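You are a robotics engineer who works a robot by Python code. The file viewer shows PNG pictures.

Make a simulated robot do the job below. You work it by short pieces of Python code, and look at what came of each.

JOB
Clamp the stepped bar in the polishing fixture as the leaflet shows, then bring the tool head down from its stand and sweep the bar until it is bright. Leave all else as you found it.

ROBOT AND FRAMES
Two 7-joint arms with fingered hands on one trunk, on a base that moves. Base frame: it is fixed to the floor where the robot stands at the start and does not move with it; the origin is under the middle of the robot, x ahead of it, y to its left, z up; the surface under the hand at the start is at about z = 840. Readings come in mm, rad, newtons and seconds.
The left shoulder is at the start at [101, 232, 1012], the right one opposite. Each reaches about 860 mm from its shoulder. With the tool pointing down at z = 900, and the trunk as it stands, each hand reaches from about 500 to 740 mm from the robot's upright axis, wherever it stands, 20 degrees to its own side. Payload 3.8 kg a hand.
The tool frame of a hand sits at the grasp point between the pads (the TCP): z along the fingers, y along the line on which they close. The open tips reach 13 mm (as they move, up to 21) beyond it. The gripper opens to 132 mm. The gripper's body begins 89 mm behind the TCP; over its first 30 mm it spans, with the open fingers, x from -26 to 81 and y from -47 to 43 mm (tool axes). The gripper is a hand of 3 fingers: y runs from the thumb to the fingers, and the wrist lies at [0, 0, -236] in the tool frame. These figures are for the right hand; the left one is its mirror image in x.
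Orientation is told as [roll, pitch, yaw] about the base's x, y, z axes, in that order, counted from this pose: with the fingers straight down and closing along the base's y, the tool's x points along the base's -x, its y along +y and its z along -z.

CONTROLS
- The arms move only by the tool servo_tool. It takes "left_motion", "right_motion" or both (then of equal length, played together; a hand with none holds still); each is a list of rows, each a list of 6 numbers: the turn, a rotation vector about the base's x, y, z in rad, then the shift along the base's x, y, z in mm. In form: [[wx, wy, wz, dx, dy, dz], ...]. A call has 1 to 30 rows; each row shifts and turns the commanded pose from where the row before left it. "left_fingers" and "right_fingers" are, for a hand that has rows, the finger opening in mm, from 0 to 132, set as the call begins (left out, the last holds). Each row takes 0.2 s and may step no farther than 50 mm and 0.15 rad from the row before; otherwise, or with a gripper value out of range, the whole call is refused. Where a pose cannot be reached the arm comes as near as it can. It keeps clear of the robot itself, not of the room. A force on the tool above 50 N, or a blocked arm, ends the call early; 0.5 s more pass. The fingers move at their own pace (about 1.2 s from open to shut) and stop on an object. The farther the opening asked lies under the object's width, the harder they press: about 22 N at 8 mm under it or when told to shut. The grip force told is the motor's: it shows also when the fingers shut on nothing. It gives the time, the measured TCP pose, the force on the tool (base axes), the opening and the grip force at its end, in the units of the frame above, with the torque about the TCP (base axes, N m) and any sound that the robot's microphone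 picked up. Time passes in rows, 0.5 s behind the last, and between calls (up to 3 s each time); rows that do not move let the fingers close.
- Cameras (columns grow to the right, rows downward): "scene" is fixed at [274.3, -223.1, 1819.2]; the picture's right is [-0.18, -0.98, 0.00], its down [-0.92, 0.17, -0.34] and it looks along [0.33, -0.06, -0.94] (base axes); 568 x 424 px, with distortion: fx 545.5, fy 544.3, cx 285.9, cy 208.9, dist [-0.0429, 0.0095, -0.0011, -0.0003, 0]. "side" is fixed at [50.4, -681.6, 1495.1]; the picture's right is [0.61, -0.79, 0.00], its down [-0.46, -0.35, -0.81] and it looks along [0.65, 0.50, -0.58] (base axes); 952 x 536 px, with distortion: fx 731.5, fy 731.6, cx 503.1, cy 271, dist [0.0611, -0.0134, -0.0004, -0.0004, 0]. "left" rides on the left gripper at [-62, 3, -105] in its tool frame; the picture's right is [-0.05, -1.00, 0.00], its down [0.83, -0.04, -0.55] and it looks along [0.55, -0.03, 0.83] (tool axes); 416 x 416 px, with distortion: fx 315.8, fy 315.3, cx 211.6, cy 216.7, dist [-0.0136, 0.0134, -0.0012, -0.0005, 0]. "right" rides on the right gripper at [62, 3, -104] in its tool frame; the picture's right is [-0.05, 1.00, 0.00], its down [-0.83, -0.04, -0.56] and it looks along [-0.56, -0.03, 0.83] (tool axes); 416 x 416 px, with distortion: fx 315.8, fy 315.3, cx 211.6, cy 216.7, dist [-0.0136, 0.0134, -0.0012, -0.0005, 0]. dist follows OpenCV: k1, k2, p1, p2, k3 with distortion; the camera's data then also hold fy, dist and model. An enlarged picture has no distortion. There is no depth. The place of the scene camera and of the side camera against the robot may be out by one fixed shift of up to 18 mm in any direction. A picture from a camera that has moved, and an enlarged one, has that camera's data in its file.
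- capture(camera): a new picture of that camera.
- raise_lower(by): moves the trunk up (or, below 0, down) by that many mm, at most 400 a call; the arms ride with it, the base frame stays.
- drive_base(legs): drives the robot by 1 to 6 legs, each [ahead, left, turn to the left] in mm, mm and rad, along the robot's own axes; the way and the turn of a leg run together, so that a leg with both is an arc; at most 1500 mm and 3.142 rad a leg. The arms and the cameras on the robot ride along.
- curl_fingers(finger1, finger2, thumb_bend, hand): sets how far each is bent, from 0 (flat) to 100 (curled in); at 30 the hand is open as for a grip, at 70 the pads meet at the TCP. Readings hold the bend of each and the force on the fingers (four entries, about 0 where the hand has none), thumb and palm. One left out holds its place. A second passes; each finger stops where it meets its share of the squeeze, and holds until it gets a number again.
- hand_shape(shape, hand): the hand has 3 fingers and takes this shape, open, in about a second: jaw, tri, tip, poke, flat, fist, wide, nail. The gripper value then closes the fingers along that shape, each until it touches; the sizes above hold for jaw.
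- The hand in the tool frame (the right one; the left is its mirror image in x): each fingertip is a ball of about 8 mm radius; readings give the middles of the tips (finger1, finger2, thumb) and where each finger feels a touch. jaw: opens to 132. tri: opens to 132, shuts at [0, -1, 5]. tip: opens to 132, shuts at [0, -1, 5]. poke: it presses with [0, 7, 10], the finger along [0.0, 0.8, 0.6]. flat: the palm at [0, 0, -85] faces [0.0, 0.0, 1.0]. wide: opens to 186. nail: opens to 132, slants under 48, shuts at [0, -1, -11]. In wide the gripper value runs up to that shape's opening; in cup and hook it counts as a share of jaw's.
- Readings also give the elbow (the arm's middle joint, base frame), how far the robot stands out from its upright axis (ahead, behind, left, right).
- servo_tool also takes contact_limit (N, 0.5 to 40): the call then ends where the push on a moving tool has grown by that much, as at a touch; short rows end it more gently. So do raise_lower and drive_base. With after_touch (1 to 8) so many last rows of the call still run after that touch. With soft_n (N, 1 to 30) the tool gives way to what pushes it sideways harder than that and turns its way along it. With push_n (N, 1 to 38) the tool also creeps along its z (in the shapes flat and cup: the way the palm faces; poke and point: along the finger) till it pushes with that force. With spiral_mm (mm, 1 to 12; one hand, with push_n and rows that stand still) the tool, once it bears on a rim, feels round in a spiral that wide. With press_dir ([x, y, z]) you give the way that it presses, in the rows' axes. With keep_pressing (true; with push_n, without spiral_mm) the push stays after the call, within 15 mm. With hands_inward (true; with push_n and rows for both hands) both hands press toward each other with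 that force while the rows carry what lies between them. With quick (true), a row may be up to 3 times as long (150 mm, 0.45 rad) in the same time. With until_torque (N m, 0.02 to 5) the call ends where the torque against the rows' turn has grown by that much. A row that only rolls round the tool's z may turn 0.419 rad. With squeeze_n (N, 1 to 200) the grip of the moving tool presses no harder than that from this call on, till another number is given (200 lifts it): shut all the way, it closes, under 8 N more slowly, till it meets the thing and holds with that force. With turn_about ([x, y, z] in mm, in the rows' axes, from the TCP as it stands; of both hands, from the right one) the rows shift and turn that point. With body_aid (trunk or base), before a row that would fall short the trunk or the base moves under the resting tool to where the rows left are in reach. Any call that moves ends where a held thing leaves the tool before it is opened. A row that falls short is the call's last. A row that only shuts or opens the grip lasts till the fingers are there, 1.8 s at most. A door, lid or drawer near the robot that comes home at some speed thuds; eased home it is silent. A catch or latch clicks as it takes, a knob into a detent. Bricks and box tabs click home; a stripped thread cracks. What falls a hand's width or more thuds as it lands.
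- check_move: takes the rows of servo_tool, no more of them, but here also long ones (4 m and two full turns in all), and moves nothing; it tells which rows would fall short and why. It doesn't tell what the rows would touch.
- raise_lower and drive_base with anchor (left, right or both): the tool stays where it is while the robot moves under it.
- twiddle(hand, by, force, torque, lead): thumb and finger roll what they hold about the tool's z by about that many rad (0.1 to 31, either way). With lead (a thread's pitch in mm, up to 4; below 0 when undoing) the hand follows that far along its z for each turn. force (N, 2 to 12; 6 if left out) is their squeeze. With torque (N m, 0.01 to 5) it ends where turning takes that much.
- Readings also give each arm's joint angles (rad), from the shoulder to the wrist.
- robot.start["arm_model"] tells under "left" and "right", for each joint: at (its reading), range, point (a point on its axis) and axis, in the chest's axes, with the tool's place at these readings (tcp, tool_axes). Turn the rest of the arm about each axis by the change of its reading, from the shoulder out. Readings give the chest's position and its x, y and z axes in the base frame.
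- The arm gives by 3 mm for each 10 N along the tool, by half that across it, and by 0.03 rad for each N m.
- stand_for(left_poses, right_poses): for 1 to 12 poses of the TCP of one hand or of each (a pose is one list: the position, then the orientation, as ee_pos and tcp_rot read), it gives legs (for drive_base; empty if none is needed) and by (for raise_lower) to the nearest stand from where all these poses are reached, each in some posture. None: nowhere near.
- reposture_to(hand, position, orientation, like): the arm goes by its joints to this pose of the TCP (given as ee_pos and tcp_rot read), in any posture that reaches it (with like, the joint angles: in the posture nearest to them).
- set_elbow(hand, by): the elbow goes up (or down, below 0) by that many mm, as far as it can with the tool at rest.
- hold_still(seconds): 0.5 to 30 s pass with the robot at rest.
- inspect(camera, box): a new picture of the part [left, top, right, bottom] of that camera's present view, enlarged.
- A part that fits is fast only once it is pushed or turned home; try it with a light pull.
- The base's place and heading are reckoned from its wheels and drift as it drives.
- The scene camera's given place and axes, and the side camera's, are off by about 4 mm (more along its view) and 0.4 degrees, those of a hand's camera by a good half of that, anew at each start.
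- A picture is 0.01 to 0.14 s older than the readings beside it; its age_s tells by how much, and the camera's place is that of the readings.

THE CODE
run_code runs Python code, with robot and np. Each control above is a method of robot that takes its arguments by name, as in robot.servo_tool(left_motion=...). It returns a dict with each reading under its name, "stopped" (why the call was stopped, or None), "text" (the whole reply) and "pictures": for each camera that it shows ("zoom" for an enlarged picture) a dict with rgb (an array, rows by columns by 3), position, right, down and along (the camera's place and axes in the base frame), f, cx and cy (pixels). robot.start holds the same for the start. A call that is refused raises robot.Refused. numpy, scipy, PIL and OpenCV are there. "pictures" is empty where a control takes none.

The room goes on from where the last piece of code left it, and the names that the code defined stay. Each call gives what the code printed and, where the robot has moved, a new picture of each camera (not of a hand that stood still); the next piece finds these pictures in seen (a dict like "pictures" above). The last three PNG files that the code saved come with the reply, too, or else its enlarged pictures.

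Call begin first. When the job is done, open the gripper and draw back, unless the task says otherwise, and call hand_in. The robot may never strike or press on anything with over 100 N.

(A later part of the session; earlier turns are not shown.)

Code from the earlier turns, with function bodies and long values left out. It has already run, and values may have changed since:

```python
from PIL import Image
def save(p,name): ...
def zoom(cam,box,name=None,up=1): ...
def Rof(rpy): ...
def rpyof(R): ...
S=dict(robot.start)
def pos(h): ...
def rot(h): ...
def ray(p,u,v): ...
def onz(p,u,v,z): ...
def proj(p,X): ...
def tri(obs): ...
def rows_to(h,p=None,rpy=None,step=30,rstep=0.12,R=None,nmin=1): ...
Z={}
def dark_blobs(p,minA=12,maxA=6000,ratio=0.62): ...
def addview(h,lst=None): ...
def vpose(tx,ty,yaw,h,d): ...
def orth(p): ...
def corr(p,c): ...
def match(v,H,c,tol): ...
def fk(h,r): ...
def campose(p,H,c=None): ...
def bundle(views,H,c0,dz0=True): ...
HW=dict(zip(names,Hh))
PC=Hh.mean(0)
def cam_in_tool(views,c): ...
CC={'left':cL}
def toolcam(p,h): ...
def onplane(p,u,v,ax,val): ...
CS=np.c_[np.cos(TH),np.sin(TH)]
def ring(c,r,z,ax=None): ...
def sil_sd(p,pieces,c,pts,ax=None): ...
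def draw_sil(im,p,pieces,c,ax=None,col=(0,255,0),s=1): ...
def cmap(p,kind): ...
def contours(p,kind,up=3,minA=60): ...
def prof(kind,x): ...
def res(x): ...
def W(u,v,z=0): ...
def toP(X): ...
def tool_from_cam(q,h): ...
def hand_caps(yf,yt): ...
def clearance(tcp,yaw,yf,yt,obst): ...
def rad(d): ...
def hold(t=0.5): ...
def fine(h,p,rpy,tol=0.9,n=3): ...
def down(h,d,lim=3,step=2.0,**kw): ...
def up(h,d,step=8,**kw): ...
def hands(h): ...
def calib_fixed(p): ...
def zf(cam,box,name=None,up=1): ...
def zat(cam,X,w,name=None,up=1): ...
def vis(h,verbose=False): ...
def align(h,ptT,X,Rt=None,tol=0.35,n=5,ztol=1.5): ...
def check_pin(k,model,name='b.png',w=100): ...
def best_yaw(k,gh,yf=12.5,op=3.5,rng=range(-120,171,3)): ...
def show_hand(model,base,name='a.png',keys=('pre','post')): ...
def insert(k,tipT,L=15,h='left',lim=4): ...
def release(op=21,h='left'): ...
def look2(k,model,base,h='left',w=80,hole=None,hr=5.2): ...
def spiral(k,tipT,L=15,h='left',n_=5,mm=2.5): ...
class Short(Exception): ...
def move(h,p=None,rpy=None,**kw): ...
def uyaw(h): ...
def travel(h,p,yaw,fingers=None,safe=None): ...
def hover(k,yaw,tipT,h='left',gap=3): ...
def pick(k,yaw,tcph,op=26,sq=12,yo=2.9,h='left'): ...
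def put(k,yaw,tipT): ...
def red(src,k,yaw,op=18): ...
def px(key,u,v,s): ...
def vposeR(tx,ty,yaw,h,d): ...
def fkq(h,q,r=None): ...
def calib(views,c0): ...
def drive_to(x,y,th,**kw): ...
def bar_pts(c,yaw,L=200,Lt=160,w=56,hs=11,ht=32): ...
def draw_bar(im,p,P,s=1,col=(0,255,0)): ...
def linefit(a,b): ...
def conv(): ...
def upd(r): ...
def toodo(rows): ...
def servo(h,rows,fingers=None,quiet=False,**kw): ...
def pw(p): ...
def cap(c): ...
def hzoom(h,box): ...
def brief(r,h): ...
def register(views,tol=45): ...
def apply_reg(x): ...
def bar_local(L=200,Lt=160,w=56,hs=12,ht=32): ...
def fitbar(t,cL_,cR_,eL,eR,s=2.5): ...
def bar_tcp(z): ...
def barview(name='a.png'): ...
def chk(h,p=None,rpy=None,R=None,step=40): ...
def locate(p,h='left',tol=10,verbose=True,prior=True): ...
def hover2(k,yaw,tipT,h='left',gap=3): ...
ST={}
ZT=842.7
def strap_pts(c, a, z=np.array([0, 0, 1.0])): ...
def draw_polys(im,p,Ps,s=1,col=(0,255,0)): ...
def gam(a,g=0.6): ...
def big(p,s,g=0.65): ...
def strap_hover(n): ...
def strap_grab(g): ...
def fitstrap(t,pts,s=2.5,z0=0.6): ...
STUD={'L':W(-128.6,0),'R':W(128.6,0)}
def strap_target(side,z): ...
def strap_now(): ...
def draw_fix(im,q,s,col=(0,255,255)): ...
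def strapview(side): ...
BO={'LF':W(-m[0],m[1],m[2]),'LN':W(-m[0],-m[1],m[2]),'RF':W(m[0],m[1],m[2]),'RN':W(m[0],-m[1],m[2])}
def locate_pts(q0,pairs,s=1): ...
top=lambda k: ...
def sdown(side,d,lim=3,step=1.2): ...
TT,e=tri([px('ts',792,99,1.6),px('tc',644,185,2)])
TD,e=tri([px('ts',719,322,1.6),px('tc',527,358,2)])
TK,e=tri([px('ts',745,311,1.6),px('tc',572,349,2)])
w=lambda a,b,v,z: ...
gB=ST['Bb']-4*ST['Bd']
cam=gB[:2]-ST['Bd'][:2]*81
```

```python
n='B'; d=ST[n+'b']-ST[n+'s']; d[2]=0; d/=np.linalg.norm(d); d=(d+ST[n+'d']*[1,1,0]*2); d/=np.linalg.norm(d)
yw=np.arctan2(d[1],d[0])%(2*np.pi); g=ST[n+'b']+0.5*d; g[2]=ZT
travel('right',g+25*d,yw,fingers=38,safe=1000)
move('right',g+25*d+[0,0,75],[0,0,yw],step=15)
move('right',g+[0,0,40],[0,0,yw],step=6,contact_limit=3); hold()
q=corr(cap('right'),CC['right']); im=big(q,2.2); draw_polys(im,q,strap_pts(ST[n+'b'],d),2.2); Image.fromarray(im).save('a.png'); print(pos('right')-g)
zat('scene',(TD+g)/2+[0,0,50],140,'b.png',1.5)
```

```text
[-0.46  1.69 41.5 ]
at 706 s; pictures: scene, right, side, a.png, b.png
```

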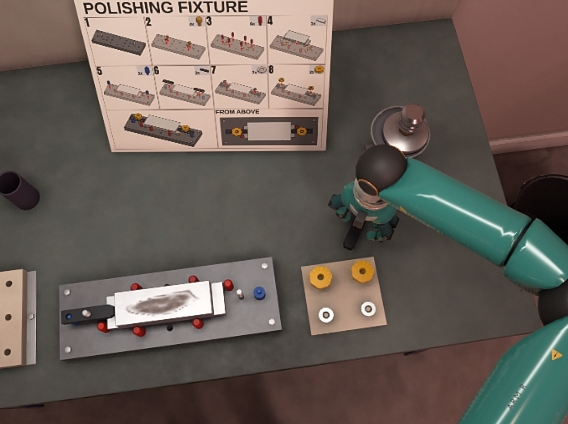

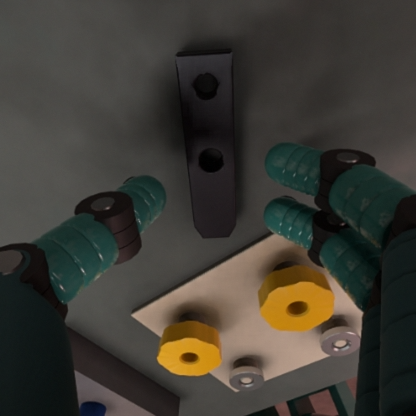

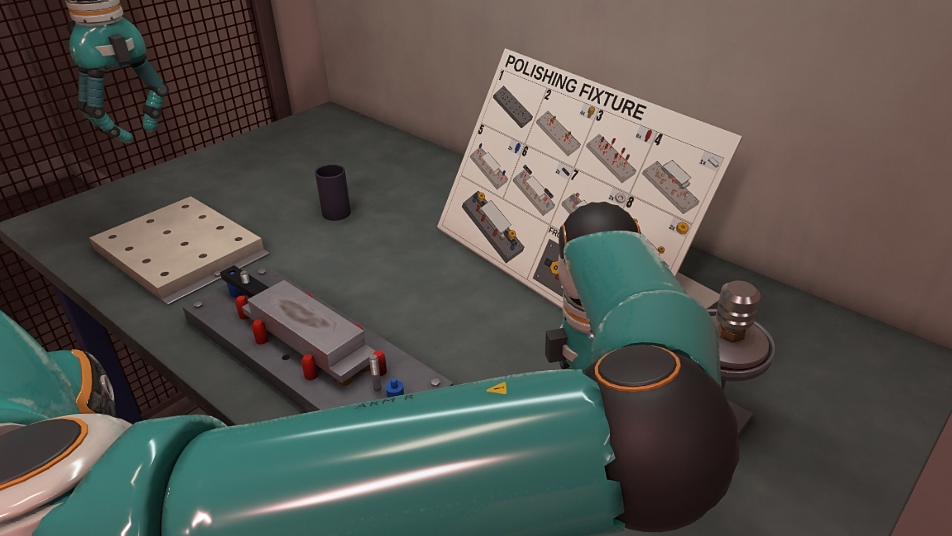

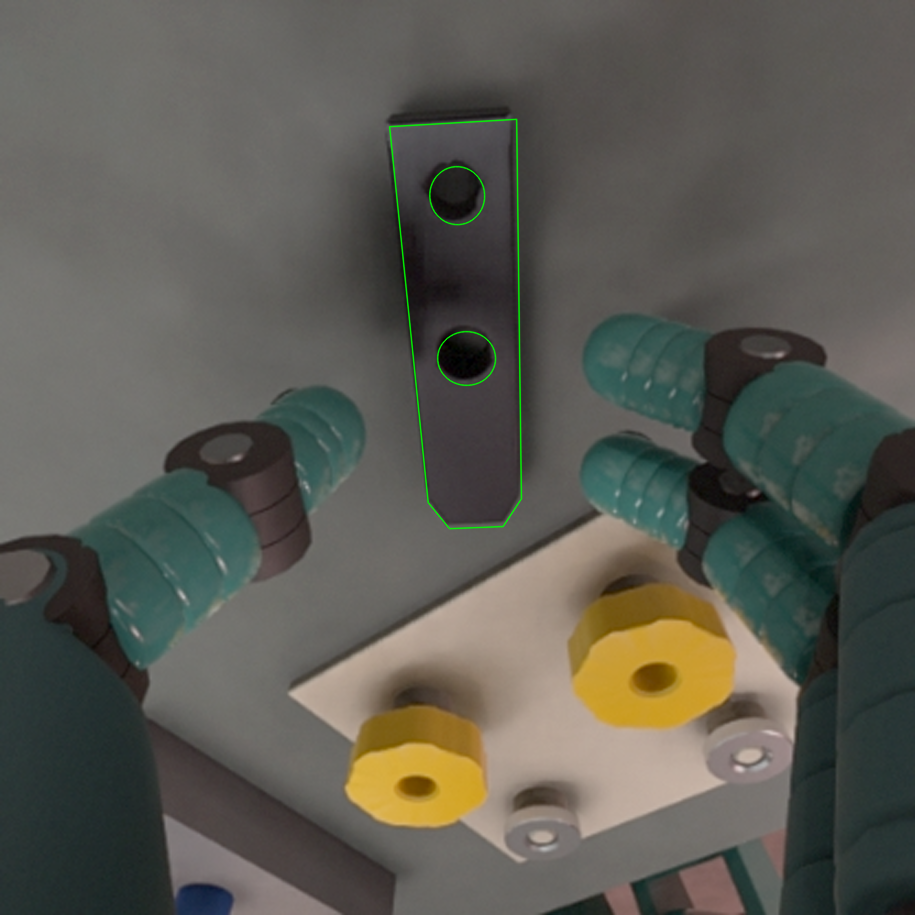

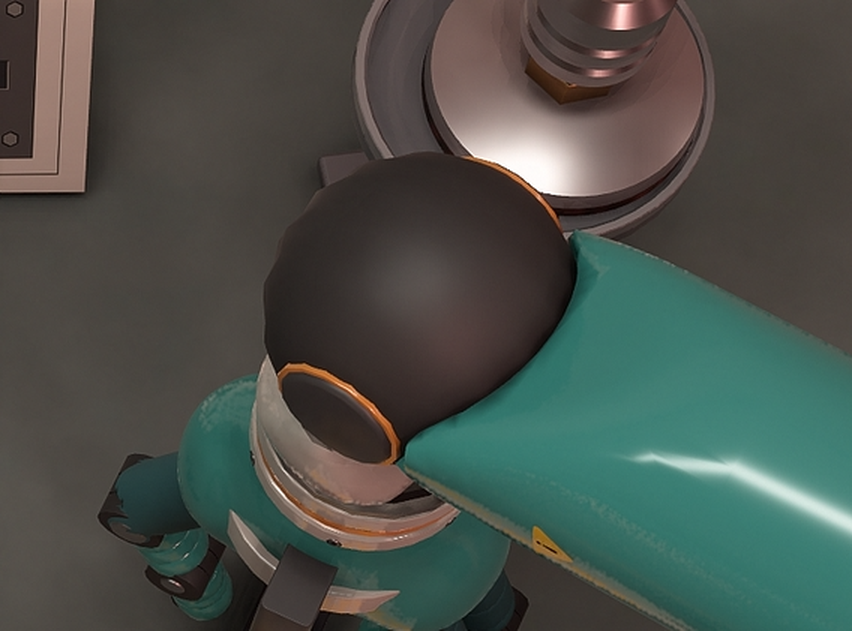

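```python
h='right'; e=g-pos(h)
r=servo(h,[[0,0,0,e[0]/8,e[1]/8,-3]]*6,quiet=True,contact_limit=2.5)
if r.get('stopped'): raise Short('touch')
down(h,15,lim=3,step=1.2,quiet=True); a=pos(h)-g; print('at',a)
if a[2]>14: raise Short('high')
servo(h,[[0,0,0,0,0,0.6],[0]*6],quiet=True)
servo(h,[[0]*6],fingers=0,squeeze_n=14,quiet=True); servo(h,[[0]*6]*4)
servo(h,[[0,0,0,0,0,2]]*3+[[0,0,0,d[0]*2,d[1]*2,7]]*8+[[0]*6]*2)
p=cap(h); t=toolcam(p,h); Z['sh']=t
im=big(t,2.5); Image.fromarray(im).save('a.png')
```

```text
[right] t=711.0 pos=[ 543.9 -408.8  854.4] rot=[ -0.1   0.1 142.7] F=[-0.3, 0.5, 0.2] T=[0.01, -0.01, 0.0] gap=39.6 gf=0.0 | stopped in row 13 (right hand): the force on the tool changed by as much as was asked; the commanded pose now lies on the row's line, as far along as the tool got
at [ 0.77 -0.8  11.7 ]
[right] t=714.1 pos=[ 543.9 -408.8  854.3] rot=[  0.    0.1 142.7] F=[-0.4, 0.3, -0.4] T=[-0.05, -0.02, -0.03] gap=18.1 gf=14.1 | right_mean force: [0.18, 0.29, 0.27] / right_touch: [[11.2, 11.6, 4.6], [-12.2, 11.0, 5.6], [0.1, -10.8, 3.9]]
[right] t=717.0 pos=[ 530.7 -399.2  916.2] rot=[ -0.1   0.1 142.7] F=[0.2, -0.1, -1.3] T=[-0.01, 0.03, 0.02] gap=17.8 gf=13.4 | right_mean force: [-0.06, -0.26, -1.75] / right_touch: [[10.8, 11.1, 4.9], [-11.9, 10.7, 5.5], [0.0, -10.3, 4.7]]
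at 717 s; pictures: scene, right, side, a.png
```

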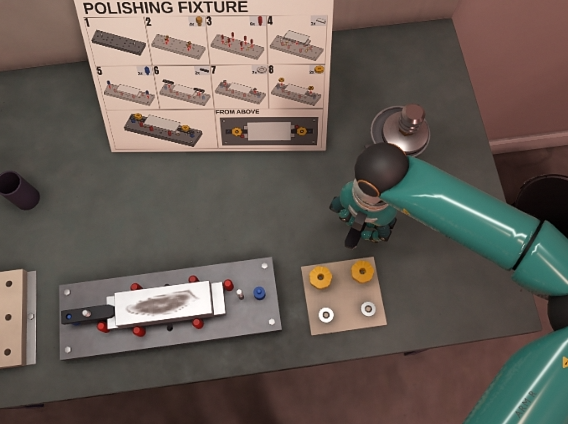

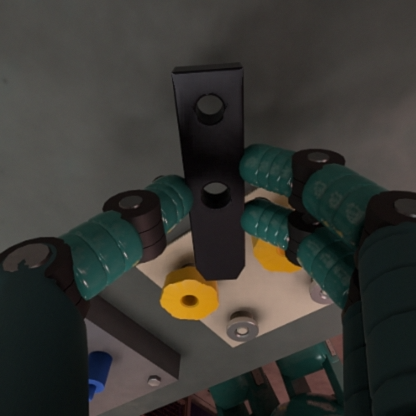

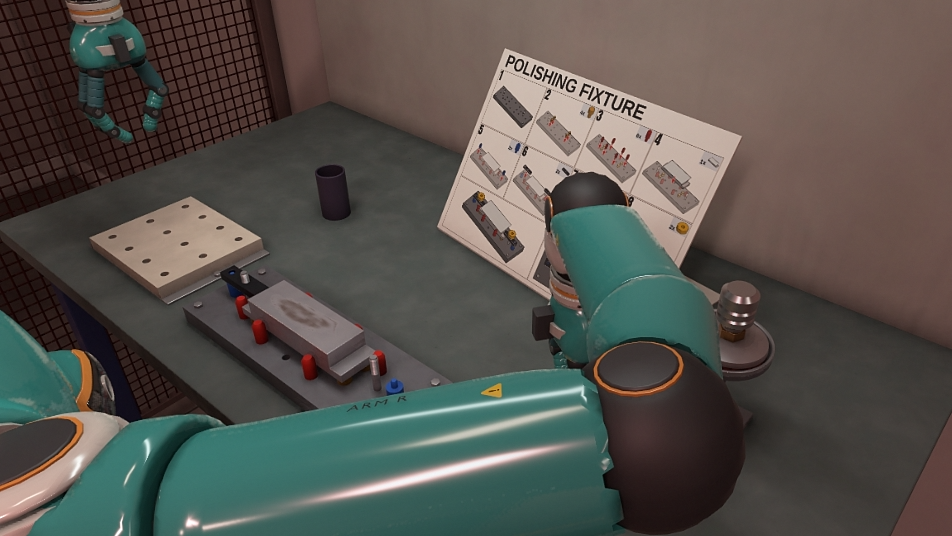

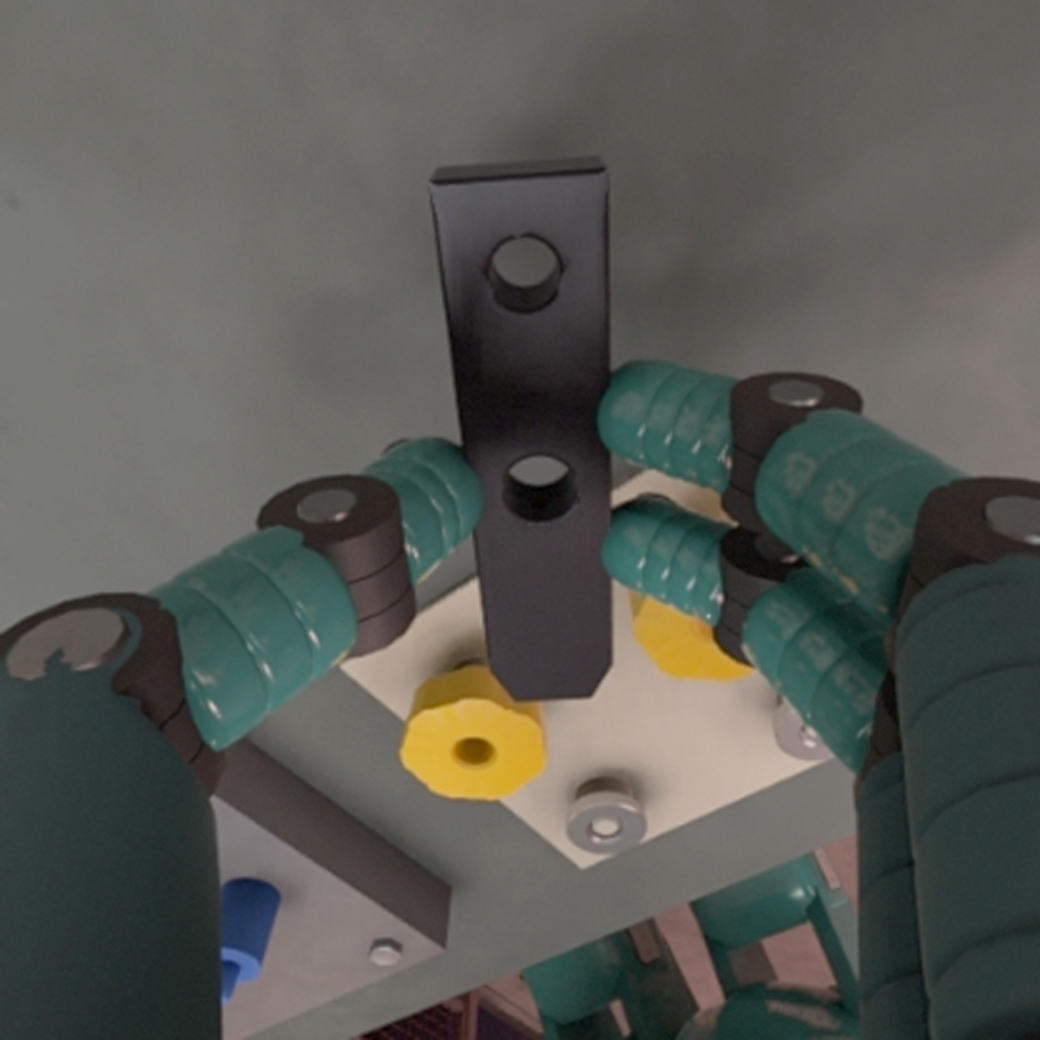

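```python
sc_c,sc_R=fitstrap(Z['sh'],[(525,272),(540,486),(429,181),(609,170),(516,701),(592,698)],z0=0.3)
p_,Rt=strap_target('R',60)
move('right',[500,-370,970],None,step=15,settle=0)
move('right',[p_[0],p_[1],975],R=Rt,step=25)
move('right',p_,R=Rt,step=12); hold()
strapview('R')
```

```text
[0.81 0.72 0.87] [-0.12 -0.99 -0.68] [ 0.2  0.8 -0.2  0.9  0.4 -0.8 -0.5 -1.6  0.9 -0.5 -0.8 -0.6  0.8 -0.1 -0.9]
strap hole at [ 1.21 -1.69 58.49] small hole [ 1.06 -1.71 70.49]
at 724 s; pictures: scene, right, side, a.png
```

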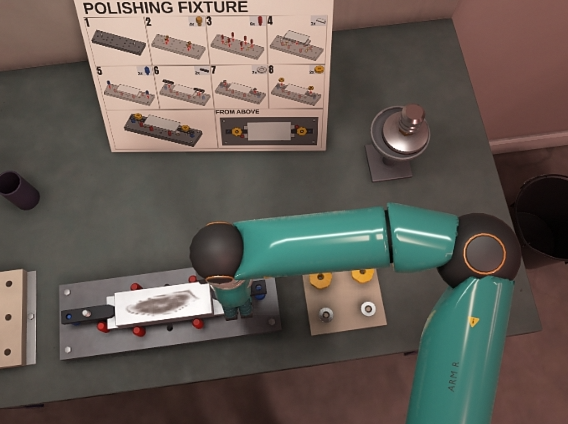

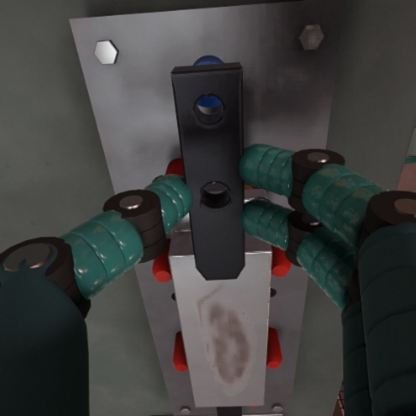

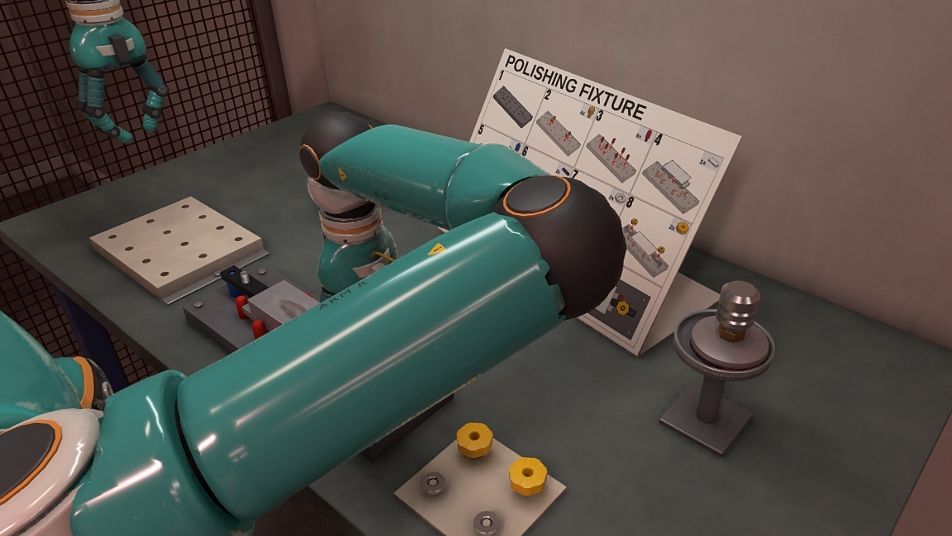

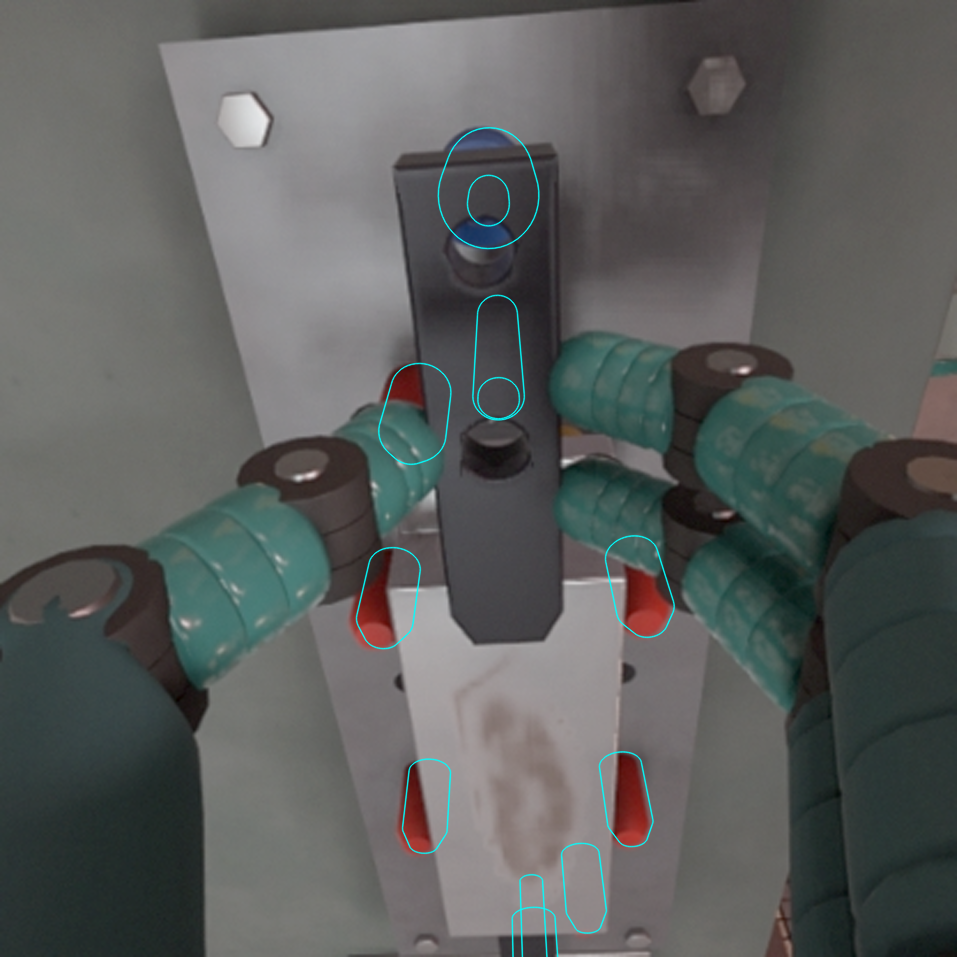

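```python
q=locate_pts(Z['q'],[(BO['RF'],(243,120)),(BO['RN'],(718,84)),(top('RFR'),(377,635)),(top('RNR'),(646,622)),(top('RFL'),(418,844)),(top('RNL'),(632,837)),(BO['LF'],(427,944)),(BO['LN'],(639,939))],2.3)
tp,tR=tool_from_cam(q,'right'); c=tp+tR@sc_c; Rs=tR@sc_R
eb=c-12*Rs[:,2]-STUD['R']; es=c-12*Rs[:,2]-32*Rs[:,0]-HW['BR']; print(toP(eb+PC),toP(es+PC))
dd=-(eb+es)/2
servo('right',[[0,0,0,dd[0],dd[1],-3],[0]*6,[0]*6],quiet=True)
r,z=sdown('R',16)
if not r.get('stopped'): r,z=sdown('R',19,lim=4)
strapview('R')
```

```text
res [ 0.  -0.1  0.3 -0.   0.1 -0.3 -0.5  0.1  0.9  0.1 -1.   0.   0.1  0.4  0.1 -0. ] shift [-1.18  0.43 -0.32]
[ 0.89 -0.9  59.65] [ 0.74 -0.9  59.52]
strap bottom at [ 0.67  0.68 42.59]
strap bottom at [ 0.35  0.97 24.49]
strap hole at [ 0.35  0.97 24.49] small hole [ 0.2   1.01 36.39]
at 731 s; pictures: scene, right, side, a.png
```

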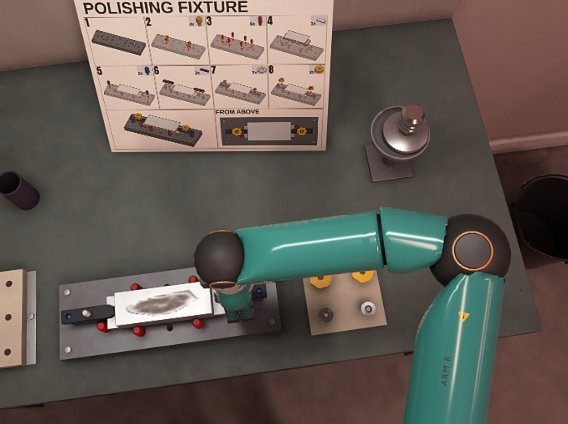

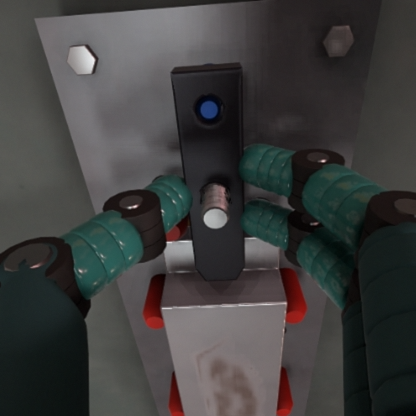

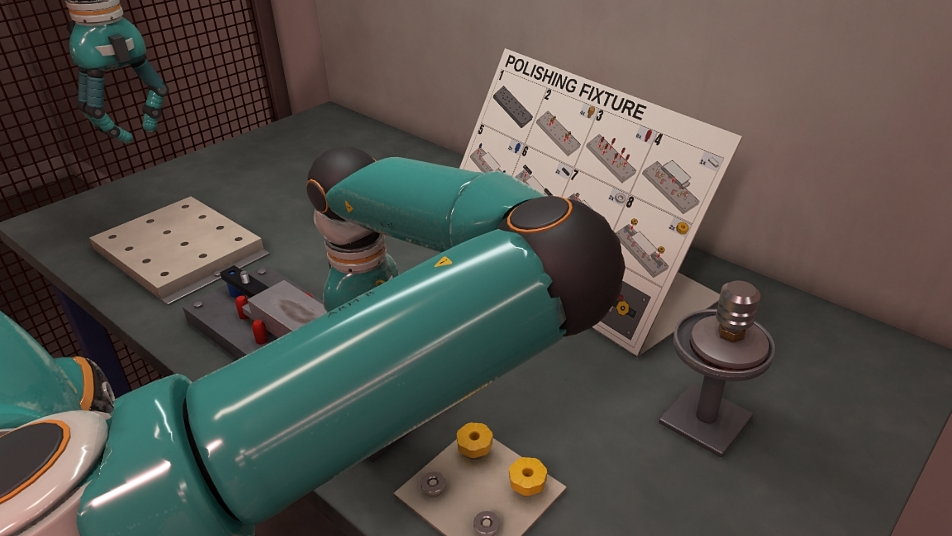

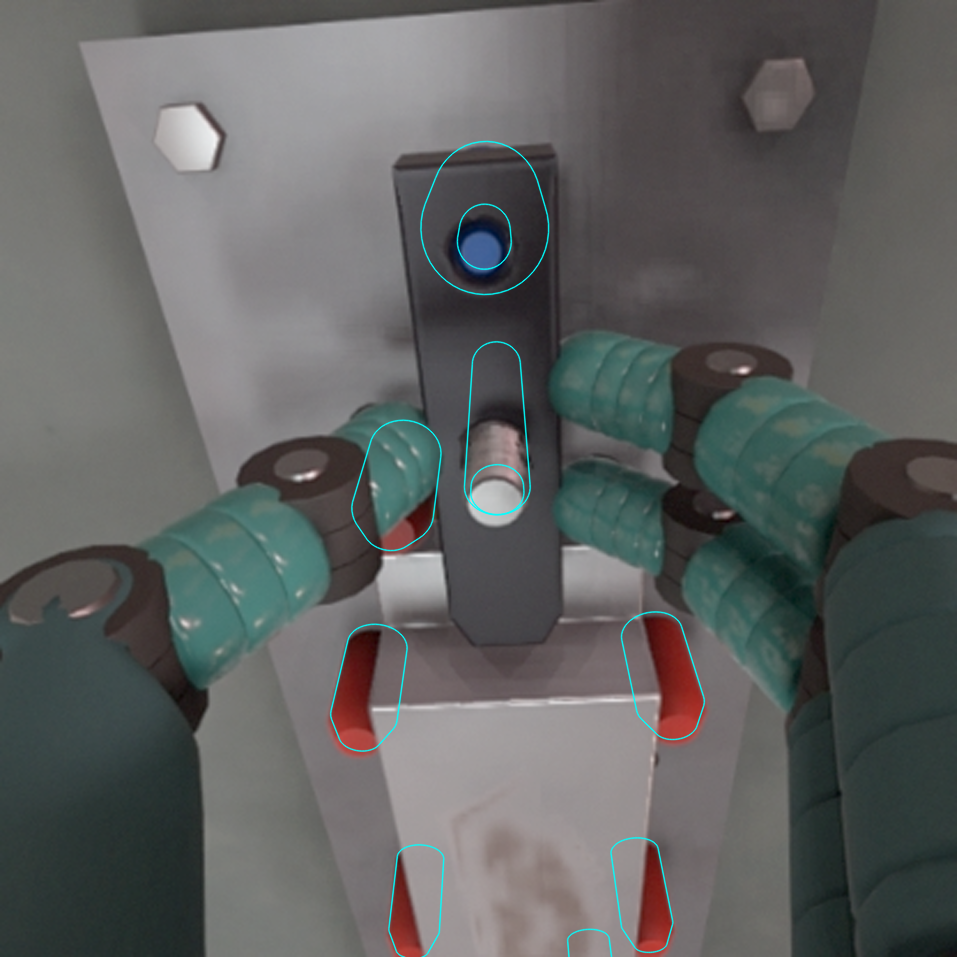

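```python
sdown('R',3,lim=3,step=0.6)
release(28,h='right')
travel('right',[400,-330,0],rad(110),safe=1010)
move('right',[200,-640,1000],[0,0,rad(110)])
Z['ws']=zf('side',[385,405,575,536],'a.png',1.4); Z['wc']=zf('scene',[290,250,400,340],'b.png',2)
zat('side',W(130,0,25),130,'c.png')
```

```text
[right] t=732.7 pos=[ 453.  -175.7  904.1] rot=[-0.2  0.9 86.6] F=[1.0, 0.6, -0.2] T=[0.01, -0.05, -0.02] gap=17.4 gf=13.8 | right_touch: [[10.5, 11.2, 4.4], [-11.4, 11.6, 4.9], [0.4, -11.0, 4.5]] / stopped in row 5 (right hand): the force on the tool changed by as much as was asked; the commanded pose now lies on the row's line, as far along as the tool got
strap bottom at [ 0.37  0.67 24.59]
[right] t=734.2 pos=[ 453.  -175.8  903.5] rot=[-0.1  0.9 86.6] F=[0.1, -0.7, -0.2] T=[0.01, -0.01, -0.02] gap=26.2 gf=0.2 | right_mean force: [0.0, -0.06, 0.13]
at 746 s; pictures: scene, right, side, a.png, b.png, c.png
```

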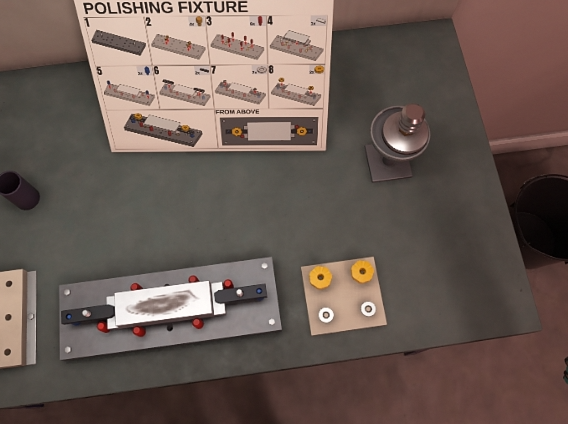

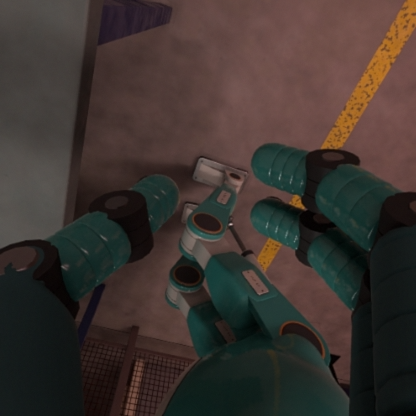

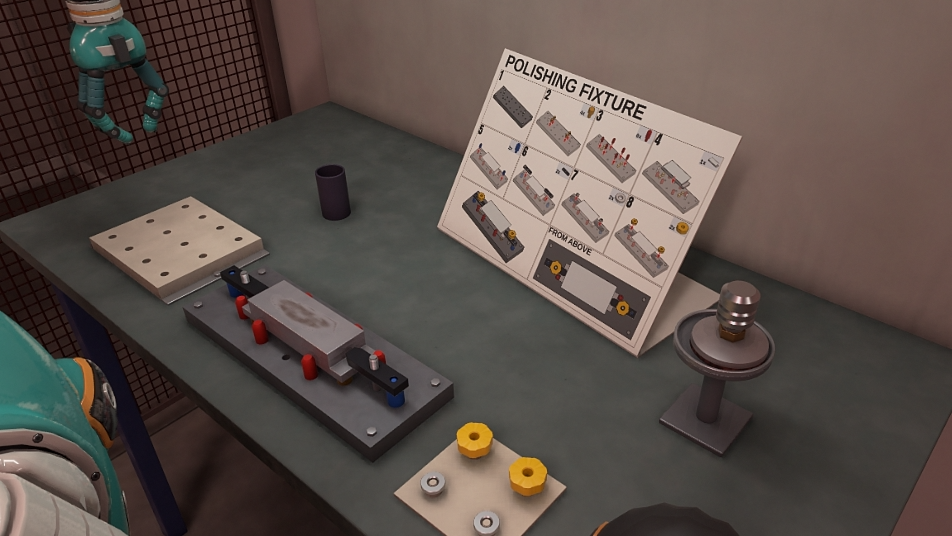

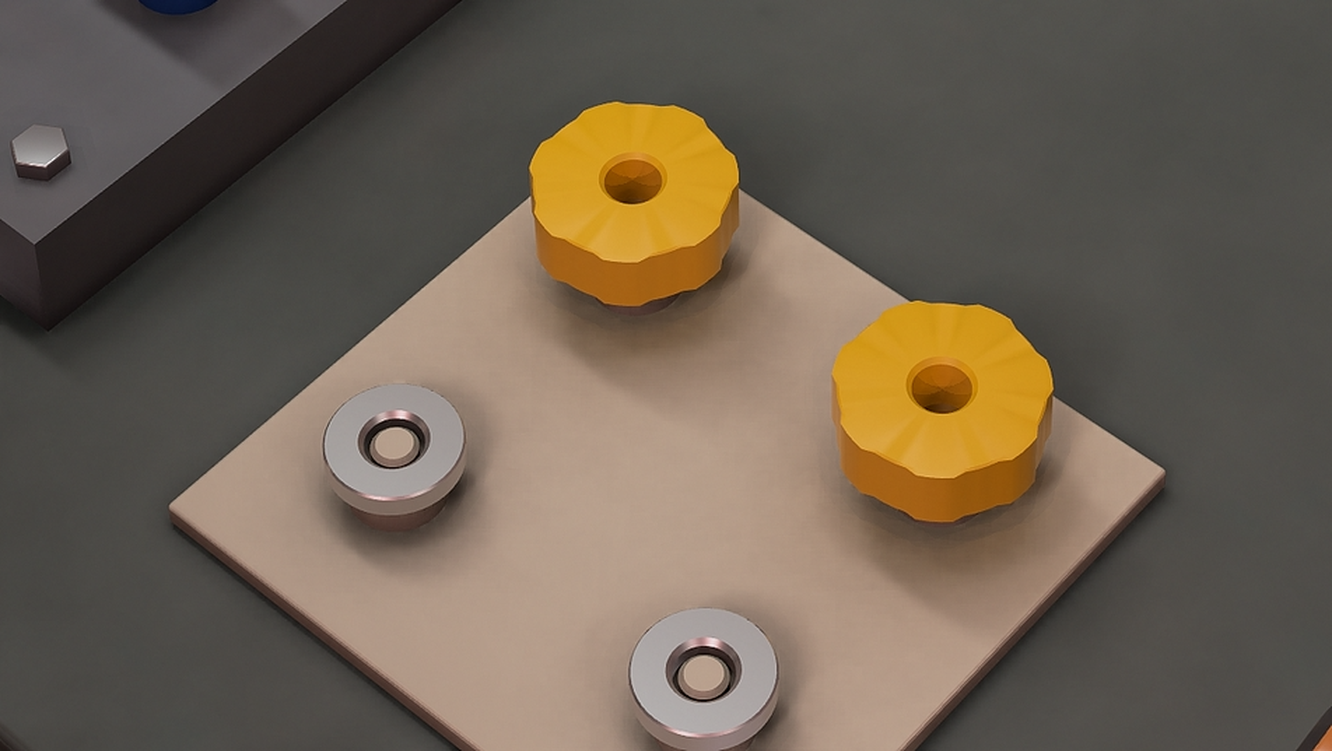

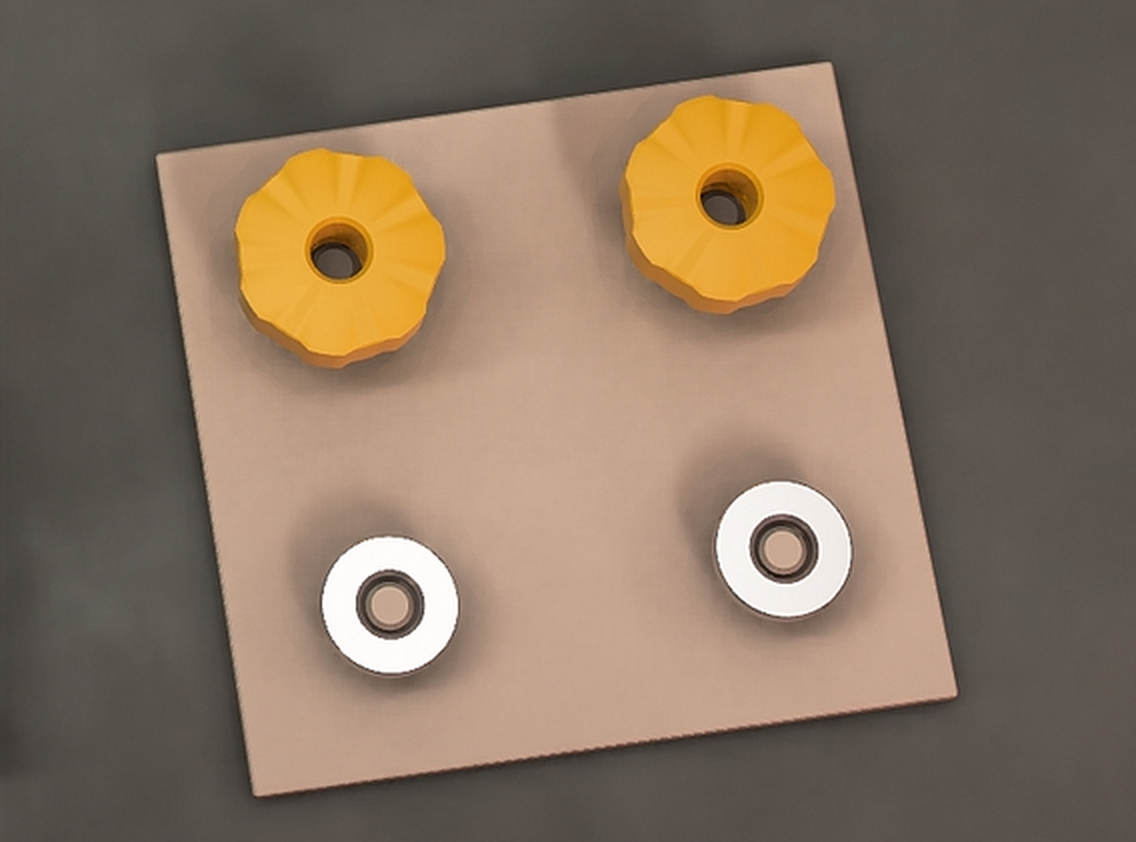

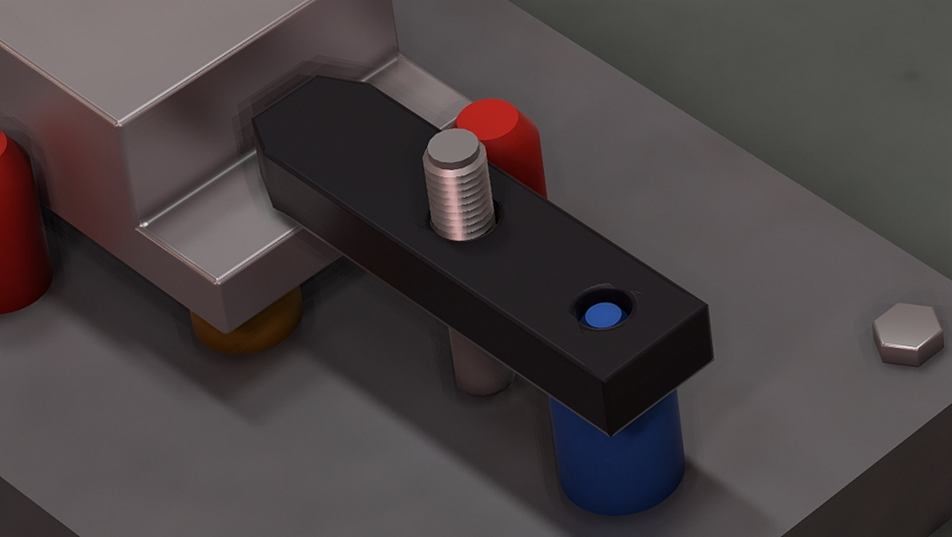

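```python
WN={}
for n,a,b in [('W1',(394,441),(390,604)),('W2',(704,671),(784,548)),('N1',(633,179),(339,250)),('N2',(942,384),(730,196))]:
    WN[n],e=tri([px('ws',*a,1.4),px('wc',*b,2)]); print(n,WN[n],e)
w=lambda a,b,v,z:np.linalg.norm(onz(*px('wc',a,v,2),z)-onz(*px('wc',b,v,2),z))
print('washer',w(320,460,604,WN['W1'][2]),'hole',w(363,417,604,WN['W1'][2]),w(356,424,604,WN['W1'][2]),'nut',w(235,445,250,WN['N1'][2]),'hole',w(311,368,250,WN['N1'][2]),w(305,373,250,WN['N1'][2]))
def drop(a,b,z):
    X=onz(*px('ws',*a,1.4),z); o,d_=ray(*px('ws',*b,1.4)); t_=((X-o)[:2]@d_[:2])/(d_[:2]@d_[:2]); return z-(o+t_*d_)[2]
print('washer thick',drop((394,498),(394,515),WN['W1'][2]),'nut thick',drop((638,262),(640,306),WN['N1'][2]))
print('mat',tri([px('ws',170,507,1.4),px('wc',254,795,2)]))
zs=zat('side',W(130,0,25),130); print('stud top',toP(tri([(zs,453,144),px('cp_',862,356,2)])[0]))
```

```text
W1 [ 394.07 -316.44  860.97] [0.09 0.09]
W2 [ 390.34 -391.74  861.23] [0.07 0.07]
N1 [ 459.23 -319.63  875.04] [0.1 0.1]
N2 [ 455.36 -394.88  875.85] [0.12 0.12]
washer 26.35077622633414 hole 10.163870821000403 12.798948442440215 nut 39.87123613716409 hole 10.822187491519575 12.910673672476241
washer thick 4.76961390862914 nut thick 12.354952912712179
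mat (array([ 365.99, -285.23,  846.19]), array([0.23, 0.23]))
stud top [128.77   0.16  50.99]
at 746 s; pictures: 783_zoom.png
```

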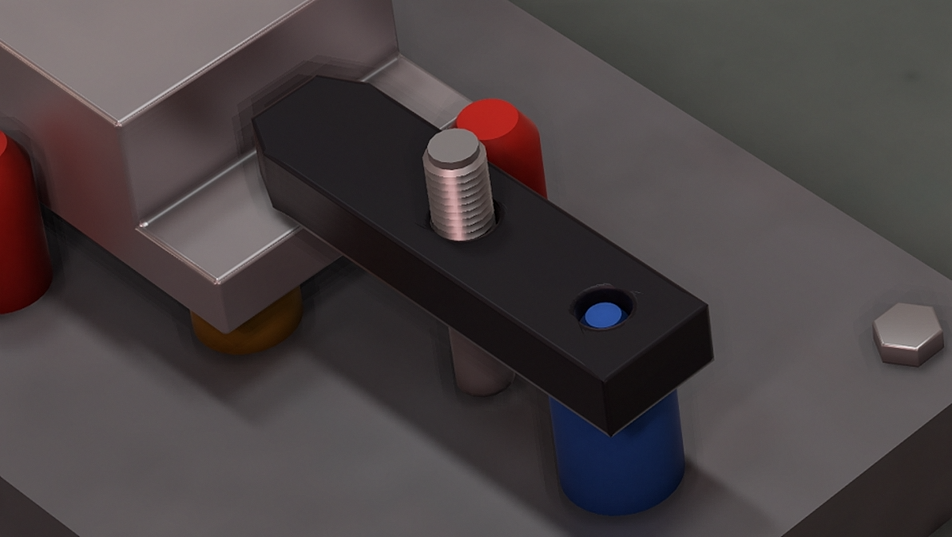

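```python
def circ(c,r,R=None):
    R=np.eye(3) if R is None else R
    return c+r*(CS[:,:1]*R[:,0]+CS[:,1:]*R[:,1])
def round_hover(k,yaw,op,yo,dz,rs):
    g=WN[k]-Rof([0,0,yaw])@[0,yo,0]+[0,0,dz]
    travel('right',g,yaw,fingers=op,safe=975)
    move('right',g+[0,0,22],[0,0,yaw],step=15); hold()
    full,z,t,_=hzoom('right',[140,90,300,250]); z=corr(z,CC['right'])
    im=big(z,2); draw_polys(im,z,[circ(WN[k],r) for r in rs],2); Image.fromarray(im).save('a.png'); print(pos('right')-g); Z['z']=z; Z['t']=t
    return g
move('right',[330,-450,1000],[0,0,rad(150)])
g=round_hover('W1',rad(150),36,1.9,0.0,[13,6.4])
```

```text
[-1.08  1.27 22.83]
at 755 s; pictures: scene, right, side, a.png
```

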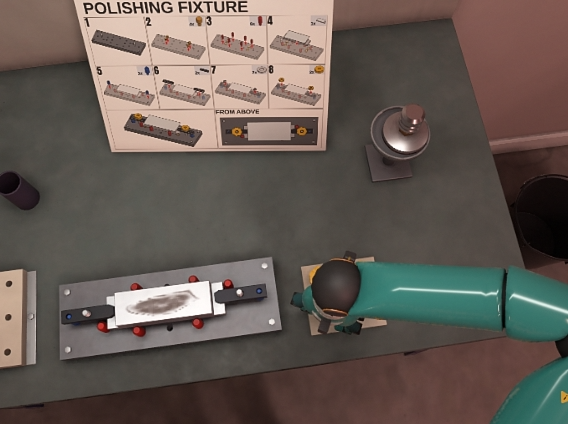

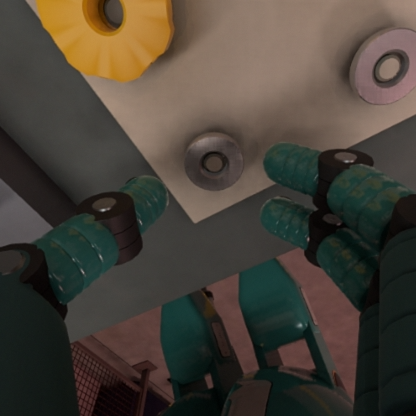

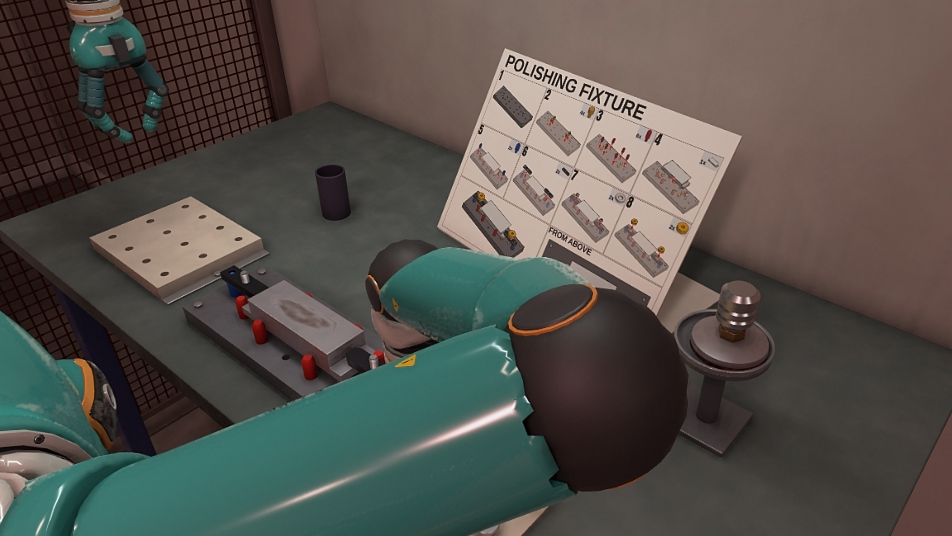

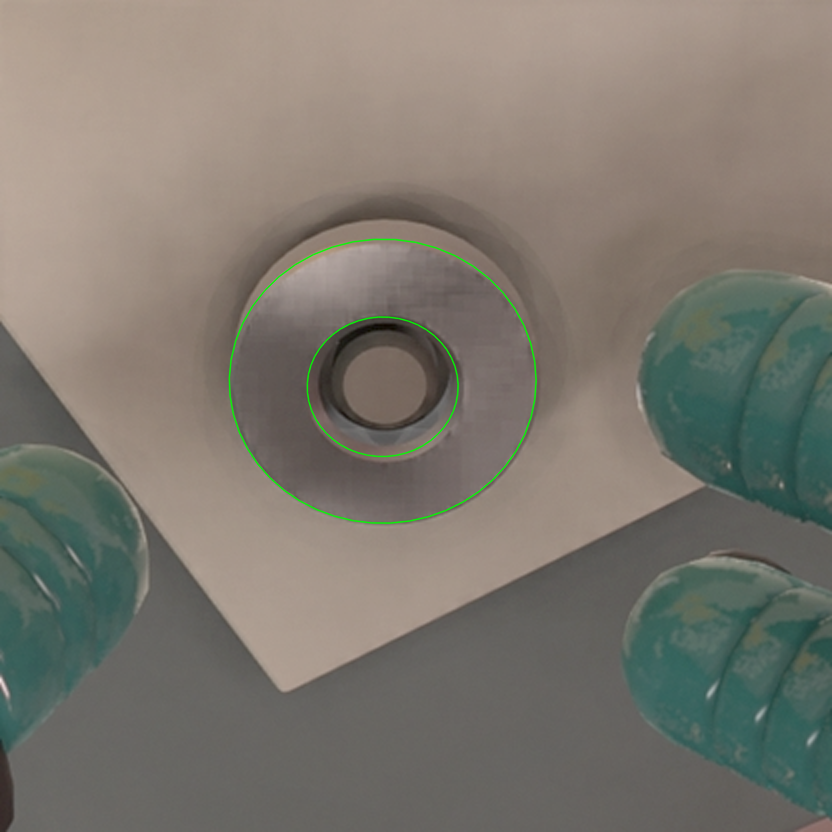

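```python
def washer_grab(g):
    h='right'; e=g-pos(h)
    servo(h,[[0,0,0,e[0]*.35,e[1]*.35,-8]]*2+[[0]*6],quiet=True)
    down(h,12,lim=2.5,step=1.0,quiet=True); z0=pos(h)[2]; print('touch',pos(h)-g)
    servo(h,[[0,0,0,0,0,1.7]]*2+[[0]*6]*2,quiet=True); print('at',pos(h)-g)
    servo(h,[[0]*6],fingers=0,squeeze_n=7,quiet=True); servo(h,[[0]*6]*5)
    servo(h,[[0,0,0,0,0,2]]*4+[[0,0,0,0,0,6]]*6+[[0]*6]*2)
    inhand([13,6.4],[0,1.9,0])
def inhand(rs,c,box=[130,110,300,280]):
    full,z,t,_=hzoom('right',box); Z['t']=t
    im=big(t,2); draw_polys(im,t,[circ(np.array(c,float),r) for r in rs],2); Image.fromarray(im).save('a.png')
washer_grab(g)
```

```text
[right] t=758.1 pos=[ 394.5 -314.8  859.3] rot=[  0.1   0.  149.7] F=[0.1, -0.3, 0.3] T=[0.04, 0.0, -0.02] gap=36.3 gf=0.1 | right_touch: [[10.0, 26.3, 14.2], -, -] / stopped in row 12 (right hand): the force on the tool changed by as much as was asked; the commanded pose now lies on the row's line, as far along as the tool got
touch [-0.56 -0.03 -1.67]
at [-1.78  1.46  0.63]
[right] t=761.4 pos=[ 393.  -313.   861.4] rot=[  0.    0.  149.7] F=[0.2, 1.4, -0.2] T=[0.0, 0.0, 0.03] gap=16.7 gf=5.6 | right_mean force: [-0.28, 0.98, -0.13] / right_touch: [[10.2, 10.9, 4.3], [-6.3, 7.2, 4.4], [2.3, -12.0, 4.4]]
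[right] t=764.0 pos=[ 392.8 -313.6  906.1] rot=[  0.    0.  149.7] F=[-0.1, -0.2, 0.0] T=[0.02, 0.01, -0.02] gap=16.7 gf=4.8 | right_mean force: [-0.05, 0.03, 0.16] / right_touch: [[9.9, 12.0, 5.4], [-6.0, 7.7, 5.6], [1.5, -10.8, 3.2]]
at 764 s; pictures: scene, right, side, a.png
```

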